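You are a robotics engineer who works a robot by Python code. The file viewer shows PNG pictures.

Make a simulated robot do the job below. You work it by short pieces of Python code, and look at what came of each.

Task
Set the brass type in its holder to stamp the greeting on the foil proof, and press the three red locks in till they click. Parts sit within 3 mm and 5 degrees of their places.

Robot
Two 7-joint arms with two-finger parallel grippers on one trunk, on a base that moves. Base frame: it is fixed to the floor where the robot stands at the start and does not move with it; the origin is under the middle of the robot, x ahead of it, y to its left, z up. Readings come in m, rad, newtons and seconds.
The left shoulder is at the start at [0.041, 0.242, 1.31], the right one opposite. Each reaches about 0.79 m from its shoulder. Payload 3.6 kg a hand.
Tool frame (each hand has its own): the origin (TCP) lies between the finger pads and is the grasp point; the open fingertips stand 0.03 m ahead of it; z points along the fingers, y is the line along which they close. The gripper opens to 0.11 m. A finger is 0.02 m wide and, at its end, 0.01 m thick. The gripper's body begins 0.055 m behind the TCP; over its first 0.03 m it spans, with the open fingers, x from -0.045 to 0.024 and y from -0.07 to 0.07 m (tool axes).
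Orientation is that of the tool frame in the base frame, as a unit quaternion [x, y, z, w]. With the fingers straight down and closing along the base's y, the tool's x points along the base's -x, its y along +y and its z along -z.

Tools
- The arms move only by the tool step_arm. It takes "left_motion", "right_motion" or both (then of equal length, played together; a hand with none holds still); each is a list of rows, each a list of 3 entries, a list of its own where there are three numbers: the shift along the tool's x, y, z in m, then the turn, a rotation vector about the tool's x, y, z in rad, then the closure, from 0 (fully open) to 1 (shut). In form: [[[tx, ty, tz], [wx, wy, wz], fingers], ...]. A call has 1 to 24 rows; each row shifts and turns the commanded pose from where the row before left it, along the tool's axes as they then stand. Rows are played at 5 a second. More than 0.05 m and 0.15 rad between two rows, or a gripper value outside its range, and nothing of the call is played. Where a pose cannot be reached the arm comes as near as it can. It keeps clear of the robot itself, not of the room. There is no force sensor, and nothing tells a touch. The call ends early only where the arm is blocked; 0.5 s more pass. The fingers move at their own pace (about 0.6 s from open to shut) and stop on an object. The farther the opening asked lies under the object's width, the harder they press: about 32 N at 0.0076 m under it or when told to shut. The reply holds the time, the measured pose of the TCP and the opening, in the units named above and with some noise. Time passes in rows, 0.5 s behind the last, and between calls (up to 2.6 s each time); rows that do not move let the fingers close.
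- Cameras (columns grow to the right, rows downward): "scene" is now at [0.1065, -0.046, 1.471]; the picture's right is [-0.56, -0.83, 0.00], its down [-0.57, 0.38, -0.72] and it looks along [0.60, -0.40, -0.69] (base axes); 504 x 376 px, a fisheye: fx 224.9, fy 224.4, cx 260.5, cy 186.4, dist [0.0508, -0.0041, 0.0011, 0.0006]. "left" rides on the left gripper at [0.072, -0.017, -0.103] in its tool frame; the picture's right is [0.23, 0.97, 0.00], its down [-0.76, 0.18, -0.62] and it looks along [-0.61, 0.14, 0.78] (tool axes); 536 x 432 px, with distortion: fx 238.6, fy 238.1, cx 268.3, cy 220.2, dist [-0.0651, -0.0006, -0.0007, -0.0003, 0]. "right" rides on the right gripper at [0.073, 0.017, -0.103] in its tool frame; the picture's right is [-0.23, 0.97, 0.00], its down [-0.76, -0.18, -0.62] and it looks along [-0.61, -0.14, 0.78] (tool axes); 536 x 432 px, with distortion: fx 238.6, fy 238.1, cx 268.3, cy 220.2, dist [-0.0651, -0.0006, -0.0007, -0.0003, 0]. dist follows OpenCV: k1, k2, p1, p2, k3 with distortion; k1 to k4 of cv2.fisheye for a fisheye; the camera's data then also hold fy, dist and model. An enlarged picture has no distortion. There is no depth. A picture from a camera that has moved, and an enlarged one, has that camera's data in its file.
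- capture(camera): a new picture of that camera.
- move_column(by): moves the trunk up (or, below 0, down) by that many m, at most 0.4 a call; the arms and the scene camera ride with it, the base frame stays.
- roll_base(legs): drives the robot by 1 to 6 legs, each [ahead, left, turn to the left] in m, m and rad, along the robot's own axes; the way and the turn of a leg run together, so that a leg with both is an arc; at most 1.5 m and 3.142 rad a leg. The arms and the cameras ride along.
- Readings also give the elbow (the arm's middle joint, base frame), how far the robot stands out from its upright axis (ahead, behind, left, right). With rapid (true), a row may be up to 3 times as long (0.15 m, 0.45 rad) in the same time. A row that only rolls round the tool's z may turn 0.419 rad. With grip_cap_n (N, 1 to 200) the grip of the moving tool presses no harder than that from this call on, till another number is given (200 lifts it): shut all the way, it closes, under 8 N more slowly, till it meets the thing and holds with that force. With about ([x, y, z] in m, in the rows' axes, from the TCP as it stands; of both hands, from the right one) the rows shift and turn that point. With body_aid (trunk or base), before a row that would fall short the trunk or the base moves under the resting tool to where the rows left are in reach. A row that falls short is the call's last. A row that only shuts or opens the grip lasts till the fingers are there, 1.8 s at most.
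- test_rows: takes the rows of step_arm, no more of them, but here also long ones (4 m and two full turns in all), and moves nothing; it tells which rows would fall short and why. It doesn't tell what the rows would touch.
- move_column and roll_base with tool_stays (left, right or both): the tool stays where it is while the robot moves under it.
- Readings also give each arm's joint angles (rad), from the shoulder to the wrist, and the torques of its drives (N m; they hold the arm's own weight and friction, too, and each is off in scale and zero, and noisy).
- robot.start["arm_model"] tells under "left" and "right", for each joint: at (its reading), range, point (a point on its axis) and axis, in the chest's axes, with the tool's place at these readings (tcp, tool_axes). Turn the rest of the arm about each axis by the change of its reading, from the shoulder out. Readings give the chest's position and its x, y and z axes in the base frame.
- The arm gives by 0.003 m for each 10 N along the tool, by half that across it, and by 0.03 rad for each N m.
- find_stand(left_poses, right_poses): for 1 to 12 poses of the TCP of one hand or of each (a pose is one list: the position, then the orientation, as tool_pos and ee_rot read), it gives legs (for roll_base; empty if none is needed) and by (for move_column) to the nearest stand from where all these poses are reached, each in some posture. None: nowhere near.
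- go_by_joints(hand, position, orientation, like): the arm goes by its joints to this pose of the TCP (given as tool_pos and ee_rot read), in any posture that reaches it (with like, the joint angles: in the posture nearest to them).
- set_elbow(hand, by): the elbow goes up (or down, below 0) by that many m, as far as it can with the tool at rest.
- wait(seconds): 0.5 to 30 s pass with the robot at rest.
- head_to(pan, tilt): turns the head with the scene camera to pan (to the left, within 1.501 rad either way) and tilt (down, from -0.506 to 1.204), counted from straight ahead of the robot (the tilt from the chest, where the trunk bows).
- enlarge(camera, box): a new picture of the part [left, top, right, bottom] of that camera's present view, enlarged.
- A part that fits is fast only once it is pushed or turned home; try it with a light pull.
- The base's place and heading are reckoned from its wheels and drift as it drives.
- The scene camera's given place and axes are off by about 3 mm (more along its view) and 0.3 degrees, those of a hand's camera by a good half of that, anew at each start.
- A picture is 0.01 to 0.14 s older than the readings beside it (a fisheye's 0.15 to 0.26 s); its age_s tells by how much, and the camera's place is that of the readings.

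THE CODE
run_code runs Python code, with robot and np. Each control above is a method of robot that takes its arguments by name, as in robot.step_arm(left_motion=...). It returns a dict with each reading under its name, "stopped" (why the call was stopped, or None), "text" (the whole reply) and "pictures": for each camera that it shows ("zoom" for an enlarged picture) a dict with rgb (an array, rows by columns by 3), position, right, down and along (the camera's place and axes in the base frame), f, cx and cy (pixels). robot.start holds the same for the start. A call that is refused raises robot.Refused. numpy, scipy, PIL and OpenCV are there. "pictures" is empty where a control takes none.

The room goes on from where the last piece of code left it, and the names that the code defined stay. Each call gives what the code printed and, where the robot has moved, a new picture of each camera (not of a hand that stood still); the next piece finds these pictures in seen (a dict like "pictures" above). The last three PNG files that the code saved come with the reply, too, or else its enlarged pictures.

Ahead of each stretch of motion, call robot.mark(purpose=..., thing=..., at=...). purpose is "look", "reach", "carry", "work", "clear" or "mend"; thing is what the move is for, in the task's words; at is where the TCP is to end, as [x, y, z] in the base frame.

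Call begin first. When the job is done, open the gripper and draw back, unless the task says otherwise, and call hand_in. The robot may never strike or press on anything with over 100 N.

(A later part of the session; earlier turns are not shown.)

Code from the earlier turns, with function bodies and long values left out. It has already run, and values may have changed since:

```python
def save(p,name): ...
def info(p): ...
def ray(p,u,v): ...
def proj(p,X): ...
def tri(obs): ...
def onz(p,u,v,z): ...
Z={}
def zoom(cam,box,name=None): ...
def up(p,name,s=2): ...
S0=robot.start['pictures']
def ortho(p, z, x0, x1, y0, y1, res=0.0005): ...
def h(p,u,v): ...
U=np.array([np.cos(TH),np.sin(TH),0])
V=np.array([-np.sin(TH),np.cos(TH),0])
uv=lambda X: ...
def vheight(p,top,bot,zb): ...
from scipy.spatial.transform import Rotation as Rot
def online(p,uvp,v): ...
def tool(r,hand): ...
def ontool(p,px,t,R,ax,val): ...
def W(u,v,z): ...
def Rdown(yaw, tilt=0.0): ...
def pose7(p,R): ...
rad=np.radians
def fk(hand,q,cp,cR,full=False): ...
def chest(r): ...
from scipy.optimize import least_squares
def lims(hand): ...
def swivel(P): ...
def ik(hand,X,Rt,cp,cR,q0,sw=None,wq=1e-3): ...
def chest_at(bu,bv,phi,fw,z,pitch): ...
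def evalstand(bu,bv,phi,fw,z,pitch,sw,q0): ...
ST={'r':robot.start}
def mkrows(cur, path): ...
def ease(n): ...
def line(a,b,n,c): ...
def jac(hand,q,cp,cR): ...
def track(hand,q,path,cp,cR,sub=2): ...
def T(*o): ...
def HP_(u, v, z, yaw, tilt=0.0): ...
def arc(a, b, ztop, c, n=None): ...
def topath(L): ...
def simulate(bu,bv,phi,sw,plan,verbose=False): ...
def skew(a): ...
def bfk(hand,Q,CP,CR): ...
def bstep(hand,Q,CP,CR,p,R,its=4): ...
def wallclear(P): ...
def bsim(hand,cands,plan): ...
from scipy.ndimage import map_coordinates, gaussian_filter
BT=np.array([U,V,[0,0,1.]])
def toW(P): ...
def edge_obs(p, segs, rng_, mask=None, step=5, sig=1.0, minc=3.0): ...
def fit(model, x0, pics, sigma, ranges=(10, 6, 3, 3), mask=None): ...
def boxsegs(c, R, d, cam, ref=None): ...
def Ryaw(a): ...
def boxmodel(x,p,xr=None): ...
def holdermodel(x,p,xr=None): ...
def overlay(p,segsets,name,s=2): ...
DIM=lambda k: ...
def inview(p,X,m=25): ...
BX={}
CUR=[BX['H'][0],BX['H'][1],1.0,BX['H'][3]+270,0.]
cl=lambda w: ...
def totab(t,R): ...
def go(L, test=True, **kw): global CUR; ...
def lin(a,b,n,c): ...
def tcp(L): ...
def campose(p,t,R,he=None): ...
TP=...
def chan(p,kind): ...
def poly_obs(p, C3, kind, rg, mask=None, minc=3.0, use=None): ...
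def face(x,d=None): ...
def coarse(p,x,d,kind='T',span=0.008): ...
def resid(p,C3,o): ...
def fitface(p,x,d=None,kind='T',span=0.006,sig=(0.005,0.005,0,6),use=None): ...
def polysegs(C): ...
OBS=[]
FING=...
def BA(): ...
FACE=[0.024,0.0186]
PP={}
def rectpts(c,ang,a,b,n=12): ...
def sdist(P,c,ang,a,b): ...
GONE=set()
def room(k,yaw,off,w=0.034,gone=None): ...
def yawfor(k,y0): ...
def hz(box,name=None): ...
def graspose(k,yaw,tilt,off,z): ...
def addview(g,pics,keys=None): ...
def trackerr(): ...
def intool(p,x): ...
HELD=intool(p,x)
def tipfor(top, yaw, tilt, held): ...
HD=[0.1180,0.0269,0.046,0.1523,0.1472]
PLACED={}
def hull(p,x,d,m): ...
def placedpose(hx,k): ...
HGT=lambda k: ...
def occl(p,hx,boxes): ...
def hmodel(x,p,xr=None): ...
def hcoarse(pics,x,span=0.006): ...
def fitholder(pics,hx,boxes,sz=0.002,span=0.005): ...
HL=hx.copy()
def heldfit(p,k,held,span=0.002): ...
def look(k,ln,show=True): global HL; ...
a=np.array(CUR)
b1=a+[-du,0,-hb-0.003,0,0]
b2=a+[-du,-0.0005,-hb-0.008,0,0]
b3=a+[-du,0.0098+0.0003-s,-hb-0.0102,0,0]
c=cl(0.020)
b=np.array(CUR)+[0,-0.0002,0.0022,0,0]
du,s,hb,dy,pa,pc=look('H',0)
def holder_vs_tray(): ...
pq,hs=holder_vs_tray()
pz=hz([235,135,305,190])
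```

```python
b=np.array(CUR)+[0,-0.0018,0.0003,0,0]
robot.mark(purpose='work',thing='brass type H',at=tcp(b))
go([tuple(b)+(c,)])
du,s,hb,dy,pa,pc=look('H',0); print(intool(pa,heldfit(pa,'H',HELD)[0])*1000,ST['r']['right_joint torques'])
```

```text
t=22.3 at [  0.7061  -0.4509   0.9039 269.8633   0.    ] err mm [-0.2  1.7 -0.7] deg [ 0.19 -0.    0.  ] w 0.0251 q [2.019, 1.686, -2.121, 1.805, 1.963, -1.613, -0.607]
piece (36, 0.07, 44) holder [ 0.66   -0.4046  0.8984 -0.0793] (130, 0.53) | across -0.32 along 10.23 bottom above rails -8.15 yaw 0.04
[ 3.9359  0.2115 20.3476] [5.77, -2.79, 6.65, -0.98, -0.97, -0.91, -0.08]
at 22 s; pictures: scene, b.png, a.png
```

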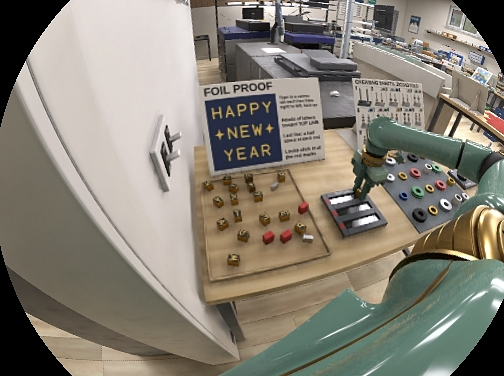

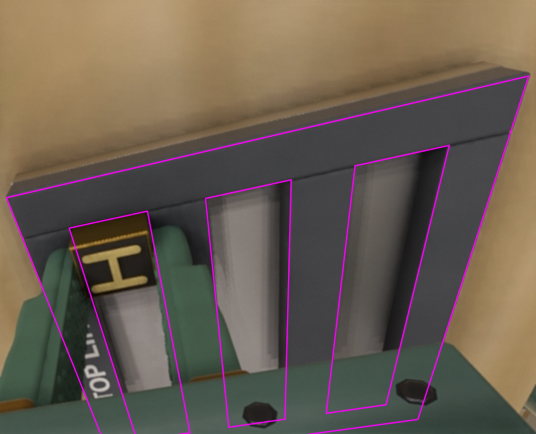

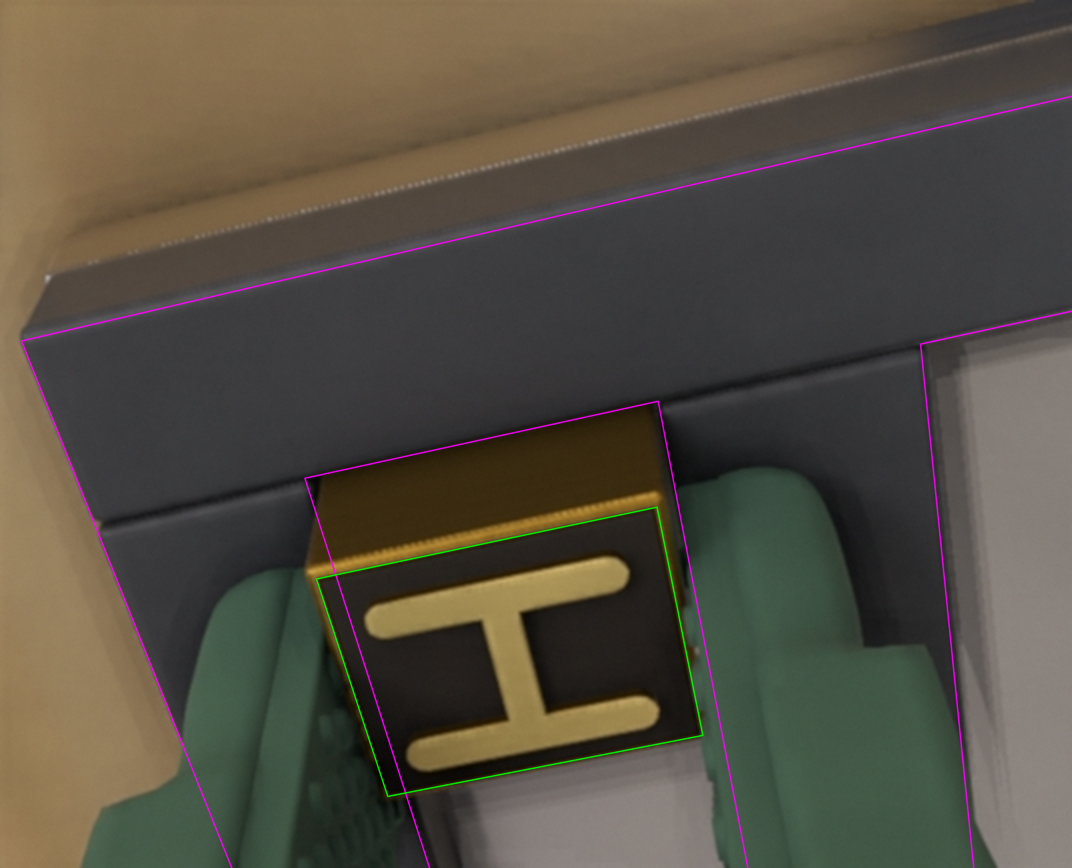

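```python
def boxpts(x0,x1,y0,y1,z0,z1): return np.array([(x,y,z) for x in np.linspace(x0,x1,3) for y in np.linspace(y0,y1,5) for z in np.linspace(z0,z1,3)])
def cyl(r,z0,z1): return np.array([(r*np.cos(a),r*np.sin(a),z) for a in np.linspace(0,6.283,16,endpoint=False) for z in np.linspace(z0,z1,5)])
GP=np.r_[boxpts(-.01,.01,-.031,.031,-.055,.03),boxpts(-.024,.024,-.066,.066,-.10,-.055),boxpts(-.046,-.02,-.03,.03,-.11,-.055),cyl(.038,-.14,-.10),cyl(.047,-.24,-.14),boxpts(.058,.096,-.003,.036,-.127,-.088)]
def dbox(P,lo,hi): return np.linalg.norm(np.maximum(np.maximum(np.array(lo)-P,P-np.array(hi)),0),axis=1).min()
def clear(L):
    t,R=HP_(*L[:5]); P=(t+GP@R.T)@BT.T
    wall=(0.047-P[:,1]).min(); sw=min(dbox(P,(0.625,0.036,1.095),(0.775,0.06,1.195)),dbox(P,(0.65,0.008,1.14),(0.735,0.06,1.17)))
    m=(P[:,1]<-0.012)&(P[:,2]<1.155); card=(((0.918+(P[m,2]-0.878)*np.tan(rad(26)))-P[m,0])*np.cos(rad(26))).min()
    return np.round(np.array([wall,sw,card])*1000).astype(int)
for nm,yaw,tls in [('A1',303,(0,14)),('A1',123,(-14,-18,-22)),('A2',206,(0,10,15,20)),('N',305,(0,8,12,16,20)),('W',338,(0,10,15)),('S1',165,(0,-8,8)),('R',355,(0,-8,-12,-16)),('Y1',326,(0,-8)),('P1',327,(0,)),('S2',279,(0,))]:
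    print(nm,yaw,[(tl,list(map(int,clear(graspose(nm,yawfor(nm,yaw),tl,0.003,0.894))))) for tl in tls])
cp,cR=chest(ST['r']); q=ST['r']['right_joint angles']
b=graspose('A1',yawfor('A1',123),-20,0.002,0.918); L=arc(CUR,b,0.95,0)
o=track('right',q,topath(L),cp,cR); print(np.round(o[::4],2)); print(np.round(o[-1],2)); print(np.min([clear(l) for l in L],0))
```

```text
A1 303 [(0, [21, 17, 98]), (14, [39, 66, 88])]
A1 123 [(-14, [8, 28, 85]), (-18, [16, 33, 81]), (-22, [25, 42, 77])]
A2 206 [(0, [10, 0, 176]), (10, [17, 13, 177]), (15, [21, 24, 177]), (20, [24, 36, 178])]
N 305 [(0, [-2, 50, 53]), (8, [8, 75, 44]), (12, [13, 87, 37]), (16, [18, 97, 25]), (20, [23, 106, 14])]
W 338 [(0, [22, 32, 272]), (10, [27, 26, 248]), (15, [30, 31, 236])]
S1 165 [(0, [49, 67, 30]), (-8, [52, 74, 23]), (8, [44, 70, 31])]
R 355 [(0, [118, 147, 20]), (-8, [116, 124, 41]), (-12, [115, 114, 44]), (-16, [114, 104, 44])]
Y1 326 [(0, [62, 85, 63]), (-8, [52, 49, 63])]
P1 327 [(0, [58, 42, 222])]
S2 279 [(0, [132, 122, 61])]
[[ 2.04  1.7  -2.08  1.81  2.   -1.69 -0.58  0.    0.31 -0.64  1.19  4.71]
 [ 2.03  1.5  -2.04  1.89  2.09 -1.8   0.18  0.    0.36 -0.63  1.21  6.  ]
 [ 2.01  1.22 -2.08  1.8   2.21 -1.76  0.82  0.    0.44 -0.59  1.23 12.9 ]
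 [ 1.99  0.95 -2.12  1.62  2.38 -1.67  1.29  0.    0.5  -0.54  1.25 19.61]
 [ 1.96  0.74 -2.14  1.43  2.55 -1.54  1.67  0.    0.54 -0.49  1.26 24.49]
 [ 1.93  0.59 -2.16  1.3   2.63 -1.33  2.04  0.    0.56 -0.45  1.25 27.88]]
[ 1.87  0.55 -2.17  1.26  2.6  -1.22  2.1   0.    0.57 -0.43  1.24 29.08]
[20 23 90]
at 22 s; pictures: none, as the robot has not moved
```

```python
DEPTH=0.0085
NAMES={'H':'brass type H','A':'brass type A','P':'brass type P','Y':'brass type Y','S':'brass type star','N':'brass type N','E':'brass type E','W':'brass type W','R':'brass type R','G':'half space','L':'red lock'}
JOB={}
def release_rows(w=0.033,relax=0.0):
    a=np.array(CUR); a[1]+=relax
    return [tuple(a)+(cl(w),)],a
def approach(k,yaw,tilt,off,w=0.034,depth=0.009,release=True,relax=0.001,ztop=0.945):
    yaw=yawfor(k,yaw); JOB.update(k=k,yaw=yaw,tilt=tilt,off=off,w=w,depth=depth)
    b=graspose(k,yaw,tilt,off,max(PP[k][2],0.9025)+0.014+0.01*abs(np.sin(rad(tilt))))
    pre=[];a=np.array(CUR)
    if release: pre,a=release_rows(w,relax)
    L=arc(a,b,ztop,cl(w)); cz=np.min([clear(l) for l in L],0); print('room',room(k,yaw,off,w)[0],'clear',cz)
    assert cz.min()>=12
    if release:
        robot.mark(purpose='clear',thing=JOB.get('last','brass type'),at=tcp(a)); go(pre)
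    robot.mark(purpose='reach',thing=NAMES[k[0]],at=tcp(b)); go(L)
    return check(k)
def pbox(X,hw=65,hh=52):
    p=campose(dict(S0['right']),*tool(ST['r'],'right')); q=proj(p,X)[0]; return [q[0]-hw,q[1]-hh,q[0]+hw,q[1]+hh]
def check(k):
    p=hz(pbox(W(*PP[k][:3])))
    if k[0] in 'LG':
        x,e=fitbox(p,k,PP[k]); sets=[(boxmodel(np.r_[x,BD[k[0]]],p),(0,255,0))]
    else:
        x,o,e=fitface(p,PP[k],span=0.007); sets=[(polysegs(face(x)),(0,255,0))]
    print(k,'seen',x,e,'shift',(x-PP[k])*[1e3,1e3,1e3,1]); overlay(p,sets,'a.png'); JOB['x']=x; JOB['p']=p
    return x
PLACED['H']=(0,0.0102); JOB['last']=NAMES['H']
x=approach('A1',123,-22,0.001,depth=0.0078,relax=0.0015)
up(zoom('scene',[335,175,385,225]),'b.png'); up(zoom('scene',[150,90,270,225]),'c.png')
```

```text
room (np.float64(12.2), 'K') clear [23 25 90]
t=23.1 at [  0.7061  -0.4494   0.9039 269.8633   0.    ] err mm [-1.1  0.  -0.5] deg [ 0.03  0.32 -0.04] w 0.0339 q [2.018, 1.688, -2.121, 1.806, 1.962, -1.613, -0.607]
t=28.3 at [  0.7879  -0.0334   0.9202 123.2503 -22.    ] err mm [-0.3  2.3 -1.1] deg [ 0.04 -0.04  0.01] w 0.0339 q [1.775, 0.585, -2.012, 1.239, 2.541, -1.306, 2.142]
A1 seen [ 0.7848 -0.0332  0.9025 30.721 ] (40, 0.22, 58) shift [-2.5279 -0.6826  0.     -2.5293]
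at 28 s; pictures: scene, right, a.png, b.png, c.png
```

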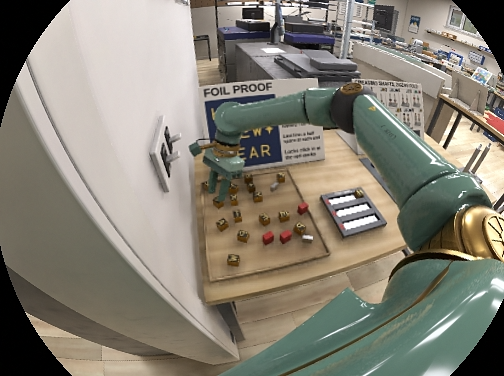

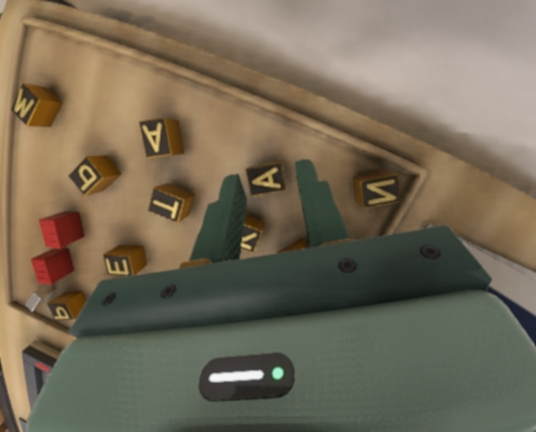

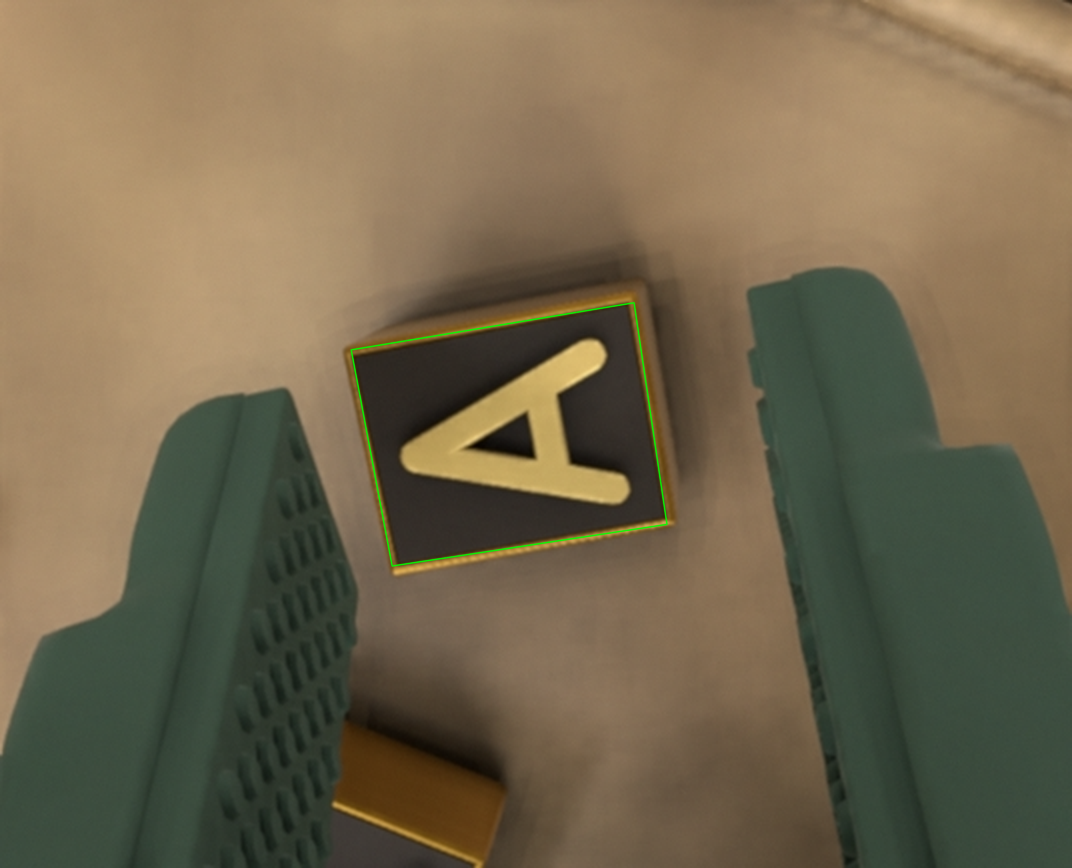

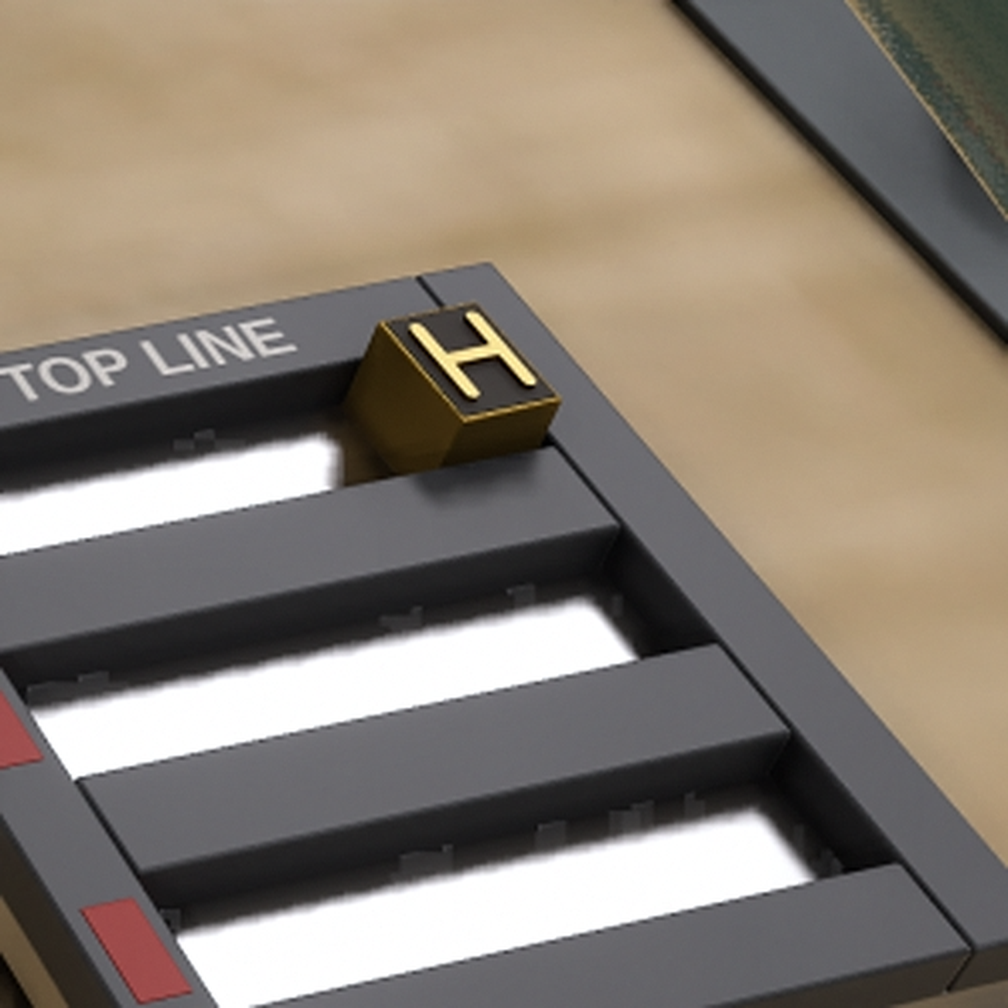

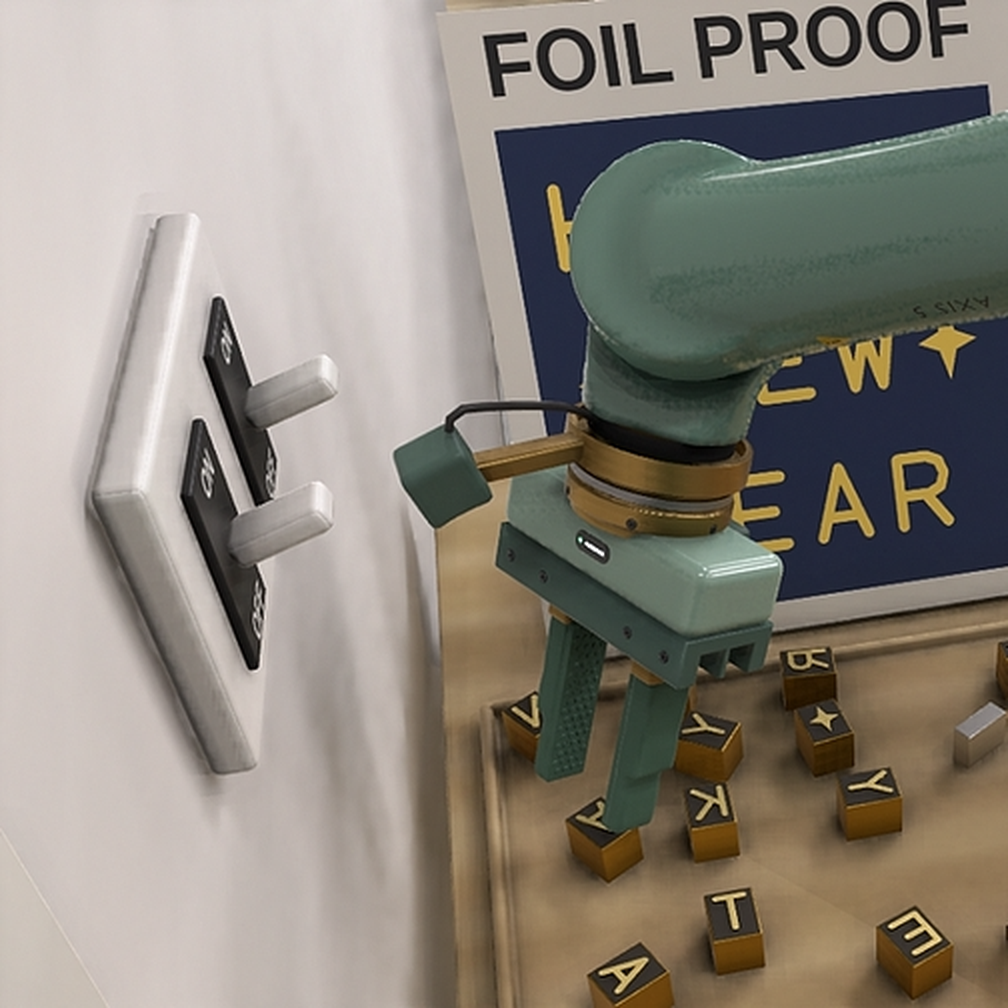

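```python
import inspect
PP['A1']=JOB['x']
addview('J',[JOB['p'],hz([330,140,440,230]),hz([60,100,210,235]),hz([0,60,130,200]),hz([80,190,210,295])])
def BA(sp=0.0007,sr=0.0012):
    keys=sorted({o[2] for o in OBS}); gs=sorted({o[0] for o in OBS})
    X0={k:np.mean([o[3] for o in OBS if o[2]==k],0) for k in keys}
    def un(y):
        he=y[:6]*np.array([.002]*3+[.0035]*3); z=0.903+y[6]*0.005; d=np.array(FACE)+y[7:9]*0.001; i=9; tp={}; X={}
        for g in gs:
            t,R=TP[g]; tp[g]=(t+y[i:i+3]*sp,R@Rot.from_rotvec(y[i+3:i+6]*sr).as_matrix()); i+=6
        for k in keys: X[k]=np.array([X0[k][0]+y[i]*.01,X0[k][1]+y[i+1]*.01,z,X0[k][3]+y[i+2]*5]); i+=3
        return he,z,d,tp,X
    def f(y):
        he,z,d,tp,X=un(y); res=[y]
        for g,n,k,x,o in OBS:
            p=campose({a:Z[n][a] for a in('f','cx','cy')},*tp[g],he); res.append(resid(p,face(X[k],d),o)/1.2)
        for n,q,P in FING:
            p=campose({a:Z[n][a] for a in('f','cx','cy')},np.zeros(3),np.eye(3),he); res.append((proj(p,P)[0]-h(p,*q)[1:])/1.5)
        return np.concatenate(res)
    s=least_squares(f,np.zeros(9+6*len(gs)+3*len(keys)),loss='soft_l1',max_nfev=12); 
    C=np.linalg.inv(s.jac.T@s.jac); print('sd',np.sqrt(np.diag(C))[:9],'finger res',s.fun[-10:]*1.5)
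    return un(s.x)
he,zf,df,tp,XX=BA(); print('he',he[:3]*1000,np.degrees(he[3:]),'z',zf,'face',df)
for k in XX: print(k,XX[k],(XX[k][:2]-PP[k][:2])*1000 if k in PP else '')
for g in tp: print(g,(tp[g][0]-TP[g][0])*1000,np.degrees(Rot.from_matrix(TP[g][1].T@tp[g][1]).as_rotvec()))
pw=hz([200,0,536,230]); up(pw,'a.png')
```

```text
A1 N P1 P1 W T E1 sd [0.3127 0.2794 0.5739 0.3535 0.3728 0.6656 0.2278 0.0633 0.0529] finger res [ -3.5077  -0.326   -3.4057  -1.8631 -12.3783   0.874   -9.7022   1.0497 -10.1663  -0.2829]
he [0.0415 0.3973 0.1487] [-0.0501  0.0047 -0.0249] z 0.904956938830708 face [0.0239 0.0185]
A1 [ 0.7858 -0.0327  0.905  32.2538] [0.9206 0.4938]
A2 [  0.7033  -0.0329   0.905  -63.4776] [-1.2216  1.5643]
E1 [ 0.6947 -0.1465  0.905  21.4843] [-1.3771  0.2903]
E2 [  0.6916  -0.2006   0.905  -87.2605] [-1.5929  0.2615]
F [ 0.8472 -0.2411  0.905  -0.0067] [-0.6031 -0.0555]
H [  0.732   -0.1663   0.905  -50.5026] [-1.6029 -0.669 ]
H0 [  0.7565  -0.2219   0.905  -49.7971] 
K [ 0.7853 -0.0785  0.905  -0.2648] [-0.9119  0.0579]
N [ 0.8614 -0.0109  0.905  33.4957] [-1.5444 -0.4177]
P1 [ 0.6551 -0.0809  0.905  56.5253] [-1.3081  0.5736]
P2 [ 0.6425 -0.2283  0.905  31.0576] [-1.0814  0.1674]
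R [ 0.8678 -0.1387  0.905  84.8692] [-0.5683  0.1046]
S2 [ 0.8254 -0.1375  0.905   8.9619] [-0.7052  0.108 ]
T [ 0.7226 -0.0782  0.905  -0.2321] [-1.372   0.3917]
W [ 0.5931 -0.0455  0.905  67.6554] [-0.9077  0.5567]
Y1 [ 0.8323 -0.0844  0.905  56.3047] [-0.7071  0.1216]
Y2 [ 0.7795 -0.148   0.905  90.7366] [-0.801   0.0843]
A [-0.0035  0.0101  0.0185] [-0.0008 -0.0007 -0.    ]
C [-0.1227  0.1144  0.0504] [-0.0054  0.0015 -0.0006]
D [0.0994 0.0503 0.0474] [-0.0007 -0.001   0.0012]
F [-0.0275 -0.2045 -0.1024] [ 0.0029  0.0012 -0.0013]
J [ 0.0724 -0.0245 -0.0522] [-0.0011 -0.0008 -0.0018]
at 28 s; pictures: a.png
```

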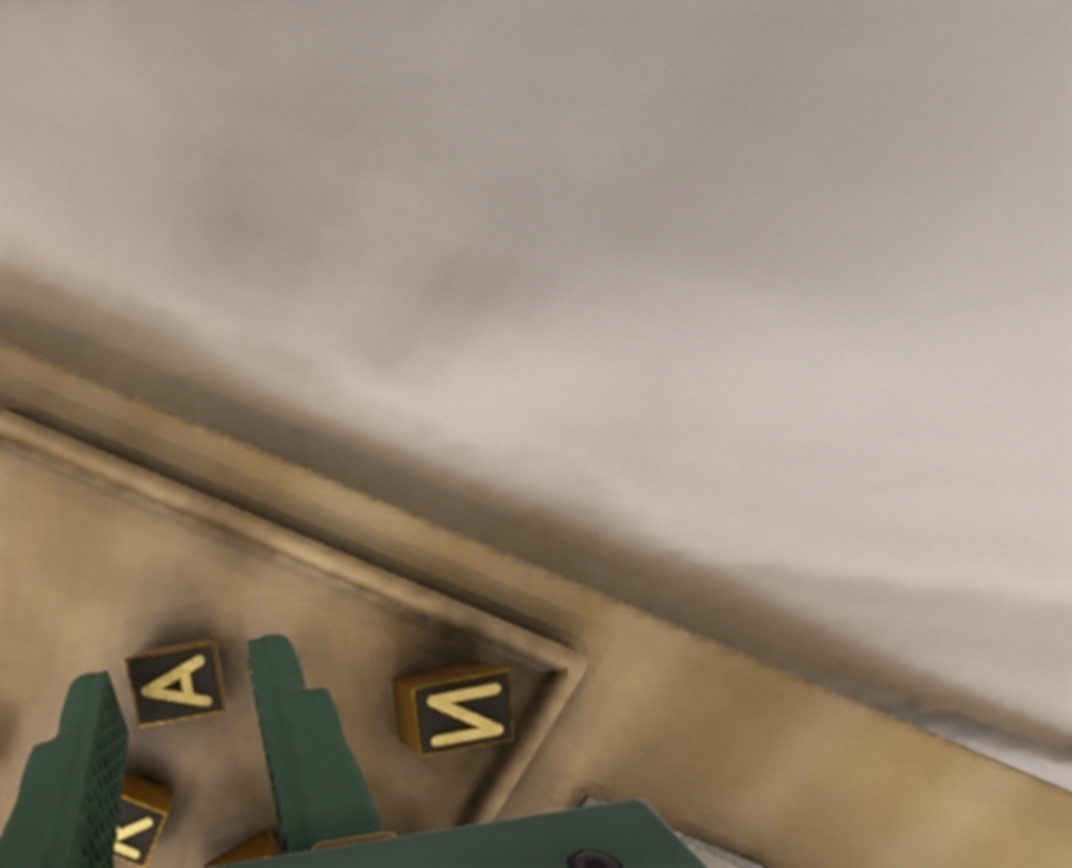

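```python
def BA(sp=0.0007,sr=0.0012,fw=1.5):
    keys=sorted({o[2] for o in OBS}); gs=sorted({o[0] for o in OBS})
    X0={k:np.mean([o[3] for o in OBS if o[2]==k],0) for k in keys}
    def un(y):
        he=y[:6]*np.array([.002]*3+[.0035]*3); z=0.903+y[6]*0.005; d=np.array(FACE)+y[7:9]*0.001; i=9; tp={}; X={}
        for g in gs:
            t,R=TP[g]; tp[g]=(t+y[i:i+3]*sp,R@Rot.from_rotvec(y[i+3:i+6]*sr).as_matrix()); i+=6
        for k in keys: X[k]=np.array([X0[k][0]+y[i]*.01,X0[k][1]+y[i+1]*.01,z,X0[k][3]+y[i+2]*5]); i+=3
        return he,z,d,tp,X
    def f(y):
        he,z,d,tp,X=un(y); res=[]
        for g,n,k,x,o in OBS:
            p=campose({a:Z[n][a] for a in('f','cx','cy')},*tp[g],he); res.append(resid(p,face(X[k],d),o)/2.)
        for n,q,P in FING:
            p=campose({a:Z[n][a] for a in('f','cx','cy')},np.zeros(3),np.eye(3),he); res.append((proj(p,P)[0]-h(p,*q)[1:])/fw)
        return np.concatenate(res)
    y=np.zeros(9+6*len(gs)+3*len(keys))
    for it in range(5):
        e=f(y); J=np.array([(f(y+1e-4*d)-e)/1e-4 for d in np.eye(len(y))]).T; w=1/(1+e**2) if it>1 else np.ones(len(e))
        A=J.T@(J*w[:,None])+np.eye(len(y)); y=y-np.linalg.solve(A,J.T@(w*e)+y)
    e=f(y); print('sd',np.sqrt(np.diag(np.linalg.inv(A)))[:9],'finger res',e[-2*len(FING):]*fw,'med',np.median(np.abs(e))*2)
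    return un(y)
he,zf,df,tp,XX=BA(); print('he',he[:3]*1000,np.degrees(he[3:]),'z',zf,'face',df)
for k in XX: print(k,XX[k],(XX[k][:2]-PP[k][:2])*1000 if k in PP else '')
for g in tp: print(g,(tp[g][0]-TP[g][0])*1000,np.degrees(Rot.from_matrix(TP[g][1].T@tp[g][1]).as_rotvec()))
```

```text
sd [0.1815 0.1337 0.2871 0.3688 0.4083 0.5917 0.1483 0.0677 0.0577] finger res [ 0.0366 -0.5096  0.0036 -0.9379 -6.2531  0.5429 -0.9446  0.5622 -2.2596  0.4619] med 0.27807353559943837
he [-0.8616 -0.9403  1.7806] [-0.0595  0.1204 -0.1589] z 0.9036582985130474 face [0.0239 0.0184]
A1 [ 0.786  -0.0336  0.9037 32.3446] [ 1.1355 -0.3272]
A2 [  0.7035  -0.0352   0.9037 -63.3012] [-1.0615 -0.7918]
E1 [ 0.6951 -0.1474  0.9037 21.6091] [-0.914  -0.5459]
E2 [  0.6924  -0.2013   0.9037 -87.1336] [-0.8465 -0.4355]
F [ 0.8468 -0.2413  0.9037  0.182 ] [-0.9456 -0.2262]
H [  0.7326  -0.1671   0.9037 -50.3468] [-1.0333 -1.485 ]
H0 [  0.7564  -0.2223   0.9037 -49.7887] 
K [ 0.785  -0.0791  0.9037 -0.1858] [-1.1939 -0.6142]
N [ 0.8618 -0.0114  0.9037 33.5917] [-1.1821 -0.9011]
P1 [ 0.6554 -0.0821  0.9037 56.6468] [-0.958  -0.7192]
P2 [ 0.6429 -0.229   0.9037 31.162 ] [-0.6779 -0.4672]
R [ 0.8671 -0.1391  0.9037 84.9479] [-1.2117 -0.3777]
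S2 [ 0.825  -0.138   0.9037  9.0079] [-1.1332 -0.4182]
T [ 0.723  -0.0793  0.9037 -0.2096] [-1.0552 -0.7659]
W [ 0.5932 -0.0467  0.9037 67.775 ] [-0.8313 -0.6581]
Y1 [ 0.8317 -0.085   0.9037 56.409 ] [-1.2616 -0.5455]
Y2 [ 0.7793 -0.1485  0.9037 90.7818] [-1.0352 -0.4387]
A [0.3118 0.2391 0.118 ] [-0.0098 -0.0046  0.0199]
C [-0.88    0.6094 -0.0798] [-0.0694  0.0285  0.042 ]
D [-0.1517  0.2772  0.2207] [ 0.0005 -0.01   -0.037 ]
F [-0.4302 -0.5982 -0.8823] [ 0.0365  0.032  -0.0166]
J [ 1.1778 -0.5151  0.6104] [ 0.0246 -0.0313 -0.0398]
at 28 s; pictures: none, as the robot has not moved
```

```python
HE=he.copy(); ZF=zf; FACE=[0.0239,0.0185]
for k in PP:
    if k in XX: PP[k]=XX[k].copy()
    else: PP[k]=PP[k]+[-0.001,-0.0005,0.0012,0]
HL=HL+[-0.0005,-0.0003,0.0011,0]
def grasp(x=None):
    global HELD
    k=JOB['k']; x=JOB['x'] if x is None else x; PP[k]=np.array(x); err=trackerr(); w=JOB['w']
    g=np.array(graspose(k,yawfor(k,JOB['yaw']),JOB['tilt'],JOB['off'],x[2]-JOB['depth'])); g[:3]-=err[:3]*0.5
    robot.mark(purpose='reach',thing=NAMES[k[0]],at=tcp(g))
    mid=g.copy(); mid[2]=max(x[2]+0.005,(CUR[2]+x[2])/2)
    low=g.copy(); low[2]+=0.005
    r=go([tuple(mid)+(cl(w),),tuple(low)+(cl(w),),tuple(g)+(cl(w),),tuple(g)+(cl(w),),tuple(g)+(cl(0.020),)])
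    p=hz([205,125,335,230]); JOB['pg']=p
    if k[0] in 'LG':
        x2,e=fitbox(p,k,x,held=True); sets=[(boxmodel(np.r_[x2,BD[k[0]]],p),(0,255,0))]
    else:
        x2,o,e=fitface(p,x,span=0.003); sets=[(polysegs(face(x2)),(0,255,0))]
    HELD=intool(p,x2); print('held',HELD*1000,e); overlay(p,sets,'c.png',1)
    ok=0.0235<r['right_grip_width']<0.0262 and abs(HELD[1])<0.001 and e is not None
    GONE.add(k); JOB['last']=NAMES[k[0]]; return ok
p=JOB['p']; campose(p,*p['tool']); x,o,e=fitface(p,PP['A1']); print(x,e); JOB['x']=x
print(grasp())
```

```text
[ 0.7848 -0.0333  0.9037 32.1268] (40, 0.17, 59)
t=29.8 at [  0.7854  -0.0353   0.8964 122.1268 -22.    ] err mm [ 0.9 -0.1  0.3] deg [-0.45 -0.21 -0.12] w 0.0246 q [1.731, 0.588, -2.014, 1.239, 2.499, -1.246, 2.135]
held [ 3.2709  0.1777 23.8485] (36, 0.13, 41)
True
at 30 s; pictures: scene, right, c.png
```

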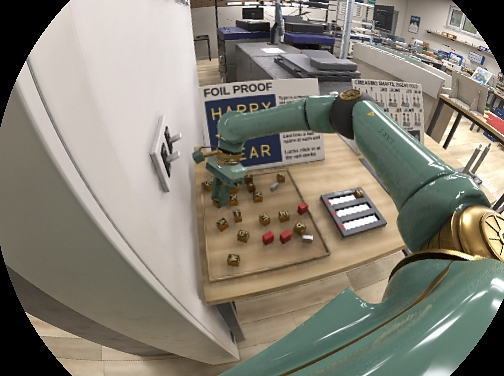

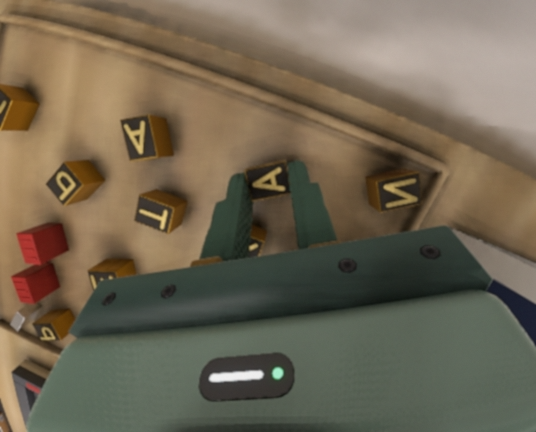

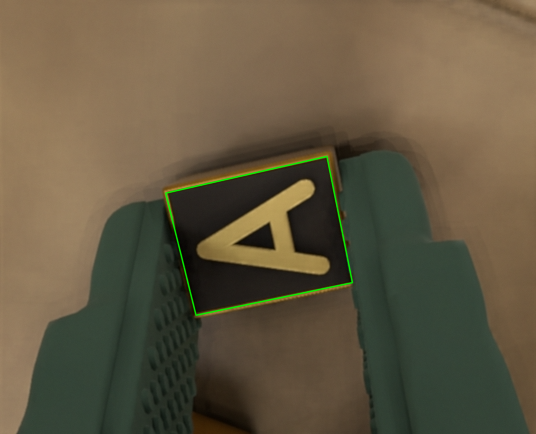

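```python
CH=np.array([0.6597,-0.4630,0.8997])   # middle line, right end, rail top, as commanded
WID={'L':0.0153,'G':0.0100}
wid=lambda k:WID.get(k[0],0.0200)
def lineend(ln):
    e=[s+wid(k)/2 for k,(l,s) in PLACED.items() if l==ln]; return max(e) if e else 0.0002
def lastin(ln):
    e=[(s,k) for k,(l,s) in PLACED.items() if l==ln]; return max(e)[1] if e else None
def look(k,ln,show=True):
    global HL
    pa=hz([200,85,340,205]); t,R=pa['tool']
    pp=campose(dict(S0['right']),t,R); C=proj(pp,hmodel(HL,pp)[-4:,0]); 
    pc=hz([max(C[:,0].min()-12,0),max(C[:,1].min()-12,0),min(C[:,0].max()+12,536),260])
    x0=np.r_[uv(t+R@HELD),0.]
    if k[0] in 'LG': x,e=fitbox(pa,k,x0,held=True); sets=[(boxmodel(np.r_[x,BD[k[0]]],pa),(0,255,0))]
    else: x,o,e=fitface(pa,x0,span=0.002); sets=[(polysegs(face(x)),(0,255,0))]
    hx,eh=fitholder([pc],HL,[(x,(0.025,wid(k),HGT(k)))],span=0.004); HL=hx
    def local(x):
        l=Ryaw(hx[3]).T@(W(*x[:3])-W(*hx[:3])); return l[0]-(1-ln)*0.046,l[1]+HD[0]/2-0.0003,l[2]
    du,s,zz=local(x); pv=lastin(ln); sp=None
    print('piece',e,'slip',np.round((intool(pa,x)-HELD)*1e3,1),'holder',hx,eh)
    if pv and pv[0] not in 'LG':
        y,o,e2=fitface(pa,placedpose(hx,pv),span=0.002); sets.append((polysegs(face(y)),(0,255,255))); l=local(y); sp=l[1]
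        print('  before it:',pv,'across %.2f along %.2f (noted %.2f) yaw %.1f'%(l[0]*1e3,l[1]*1e3,PLACED[pv][1]*1e3,y[3]-hx[3]),e2)
    print('  across %.2f along %.2f (aim %.2f) bottom above rails %.2f yaw %.2f'%(du*1e3,s*1e3,(lineend(ln)+wid(k)/2)*1e3,(zz-HGT(k))*1e3,x[3]-hx[3]),'wrist',ST['r']['right_joint torques'][4:6])
    if show: overlay(pc,[(hmodel(hx,pc),(255,0,255))],'b.png',1); overlay(pa,[(hmodel(hx,pa),(255,0,255))]+sets,'a.png')
    JOB['m']=dict(du=du,s=s,hb=zz-HGT(k),dy=x[3]-hx[3],sp=sp); JOB['pa']=pa; return JOB['m']
def carry(ln,gap=0.004,hb=0.003,ztop=0.952):
    global CH
    k=JOB['k']; JOB['ln']=ln; s=lineend(ln)+wid(k)/2+gap
    b=tipfor([CH[0]+(1-ln)*0.046,CH[1]+s,CH[2]+hb+HGT(k)],270,JOB['tilt'],HELD)
    L=arc(CUR,b,max(ztop,b[2]+0.026),cl(0.020)); cz=np.min([clear(l) for l in L],0); assert cz.min()>=10,cz
    robot.mark(purpose='carry',thing=NAMES[k[0]],at=tcp(b)); go(L)
    m=look(k,ln); d=np.array([-m['du'],s-m['s'],hb-m['hb']]); print('  CH error',np.round(d*1e3,1)); CH=CH+0.6*d
    return m
m=carry(0)
```

```text
t=35.2 at [  0.7059  -0.4281   0.9184 270.     -22.    ] err mm [ 0.5  1.4 -2. ] deg [ 0.02 -0.01 -0.15] w 0.0246 q [1.593, 1.485, -1.751, 1.957, 1.84, -1.957, -0.068]
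piece (36, 0.13, 28) slip [-0.1  0.1 -0. ] holder [ 0.6604 -0.4066  0.8993  0.1023] (164, 0.29)
  before it: H across 0.04 along 7.84 (noted 10.20) yaw 1.4 (15, 0.02, 16)
  across -0.40 along 37.90 (aim 30.20) bottom above rails 1.38 yaw 0.41 wrist [-0.28, -0.42]
  CH error [ 0.4 -3.7  1.6]
at 35 s; pictures: scene, right, b.png, a.png
```

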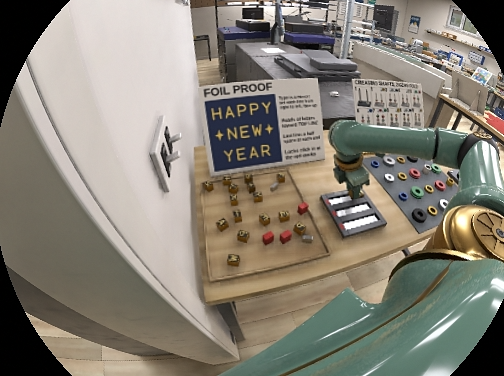

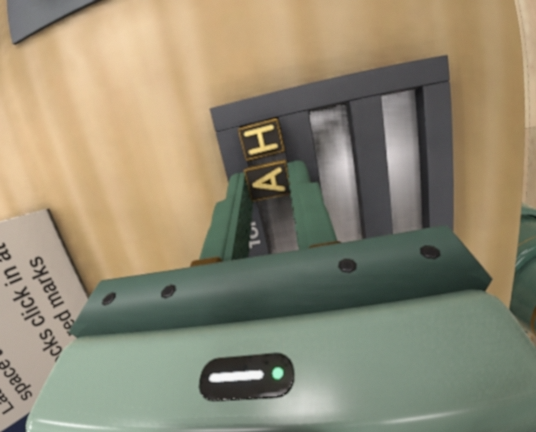

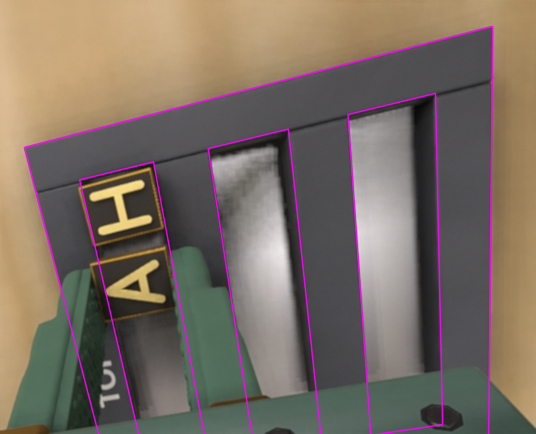

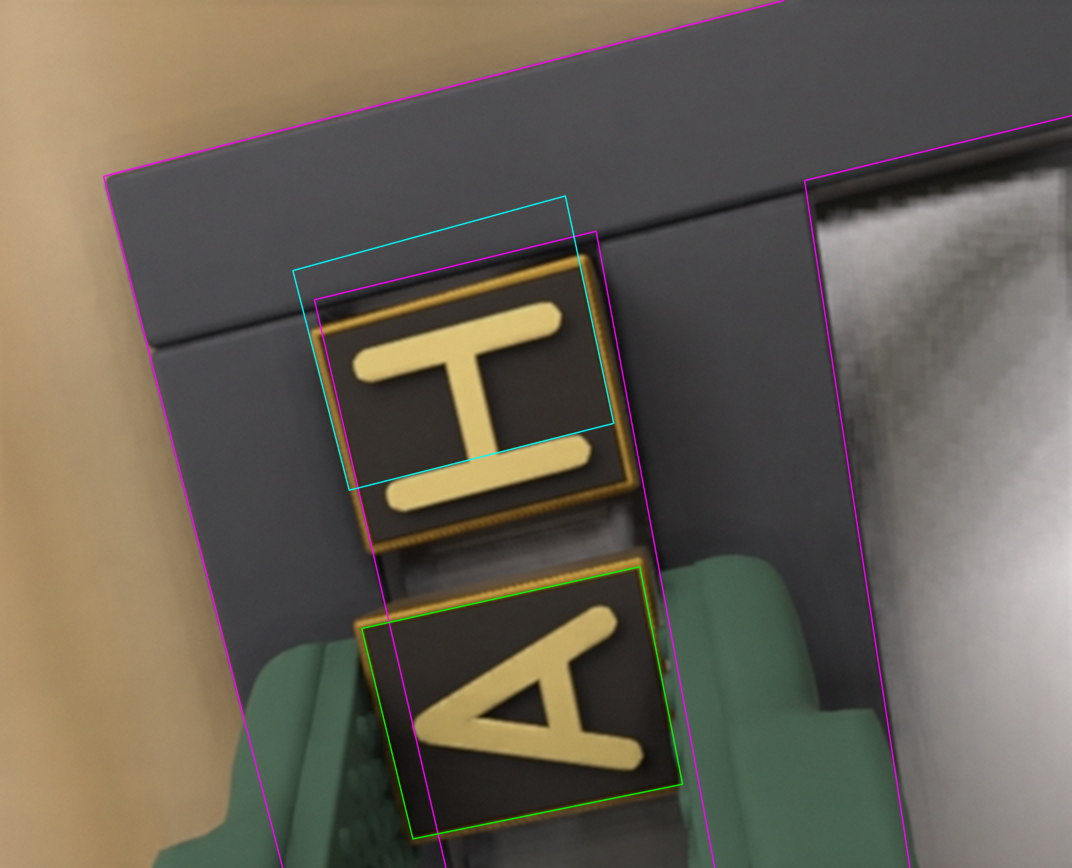

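```python
def chan(p,kind):
    key='_d'+kind
    if key not in p:
        I=p['rgb'].astype(float)
        if kind=='T': A=np.clip(I[...,0],0,115)
        elif kind=='R': A=np.clip(I[...,0]-I[...,2],0,70)*1.3     # neutral -> gold
        elif kind=='L': A=-np.clip((I[...,0]-I[...,1])/(I[...,0]+10)*200,55,125)
        elif kind=='G': A=np.clip((I[...,0]-I[...,2])/(I[...,0]+10)*300,20,80)
        p[key]=gaussian_filter(A,1.0)
    return p[key]
def coarse(p,x,d,kind='T',span=0.008):
    G=chan(p,kind); ts=np.linspace(0.03,0.97,12)[:,None]
    ring=lambda C:np.concatenate([C[i]+ts*(C[(i+1)%4]-C[i]) for i in range(4)])
    I=ring(face(x,np.array(d)-0.0012)); O=ring(face(x,np.array(d)+(0.0007 if kind=='R' else 0.0012))); st=0.00025 if span<0.005 else 0.0004
    D=np.array([(a,b) for a in np.arange(-span,span+1e-6,st) for b in np.arange(-span,span+1e-6,st)]); DW=D[:,:1]*U+D[:,1:]*V
    val=lambda P:(lambda q:map_coordinates(G,[q[:,1],q[:,0]],order=1,mode='nearest'))(proj(p,(P[None]+DW[:,None]).reshape(-1,3))).reshape(len(D),-1)
    s=(val(O)-val(I)).mean(1); i=np.argmax(s); y=np.array(x,float); y[:2]+=D[i]; return y,s[i]
def local(x,hx,ln):
    l=Ryaw(hx[3]).T@(W(*x[:3])-W(*hx[:3])); return np.array([l[0]-(1-ln)*0.046,l[1]+HD[0]/2-0.0003,l[2]])
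pa=JOB['pa']
y,o,e=fitface(pa,placedpose(HL,'H'),kind='R',span=0.004,sig=(0.003,0.003,0.003,3)); print(local(y,HL,0)*1e3,y[3],e)
x0=np.r_[uv(pa['tool'][0]+pa['tool'][1]@HELD),0.]
x,o,e=fitface(pa,x0,kind='R',span=0.002,sig=(0.003,0.003,0.003,3)); print(local(x,HL,0)*1e3,x[3],e,intool(pa,x)*1e3)
pz=hz([232,108,292,160]); overlay(pz,[(hmodel(HL,pz),(255,0,255)),(polysegs(face(y)),(0,255,255))],'a.png')
print(uv(pa['position']),local(uv(pa['position']),HL,0)*1e3)
```

```text
[ 0.1838 12.7671  7.2838] 1.581178584340912 (40, 0.01, 27)
[ 0.0483 38.2565 20.873 ] 0.2379297992547802 (38, 0.02, 43) [ 1.7233 -0.1583 26.577 ]
[ 0.6907 -0.4441  1.065 ] [-15.8195  21.1752 165.6746]
at 35 s; pictures: a.png
```

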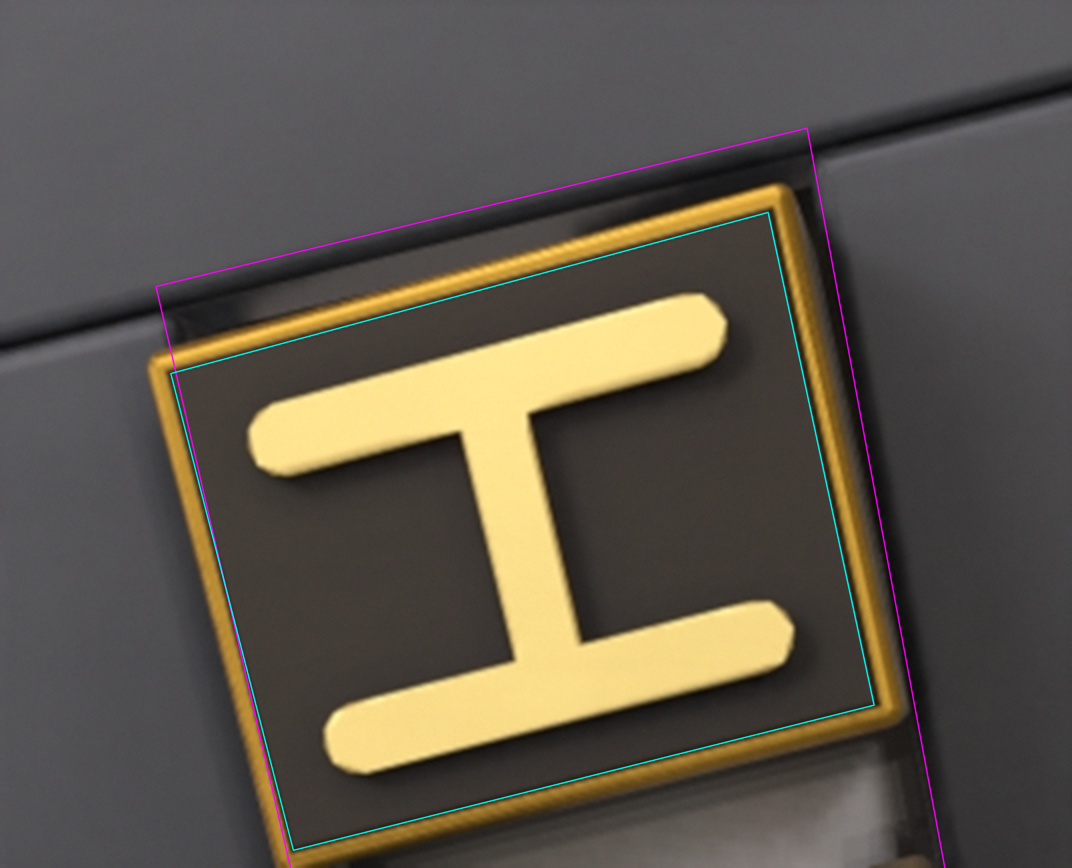

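```python
pq=hz([228,105,305,205])
for kind in 'TR':
    y1,o,e=fitface(pq,np.r_[y[:2],HL[2]+0.011,y[3]],kind=kind,span=0,sig=(0.003,0.003,0.005,3)); 
    y2,o,e2=fitface(pq,x0,kind=kind,span=0,sig=(0.003,0.003,0.005,3)); print(kind,local(y1,HL,0)*1e3,e,local(y2,HL,0)*1e3,e2,'assumed',local(x0,HL,0)*1e3)
pw=hz([300,80,440,240]); up(pw,'a.png')
# wall depth in the earlier scene picture of the empty holder
pB=Z['B_h']
for top,bot in [((535,243),(523,283)),((636,366),(622,405)),((749,500),(733,541))]:
    T_=onz(*h(pB,*top),0.901); o_,d_=ray(*h(pB,*bot)); t_=((T_-o_)[:2]@d_[:2])/(d_[:2]@d_[:2]); print((o_+t_*d_)[2]-0.901)
up(zoom('scene',[335,195,385,240]),'b.png')
```

```text
T [ 0.0022 12.832   8.5871] (40, 0.01, None) [-0.1505 38.0871 22.2586] (35, 0.02, None) assumed [-0.2803 37.8449 23.9835]
R [ 0.1347 12.7556  7.33  ] (40, 0.02, None) [-0.0235 38.2109 21.1913] (38, 0.03, None) assumed [-0.2803 37.8449 23.9835]
-0.014744893233237466
-0.014264646509612566
-0.014703704562586406
at 35 s; pictures: a.png, b.png
```

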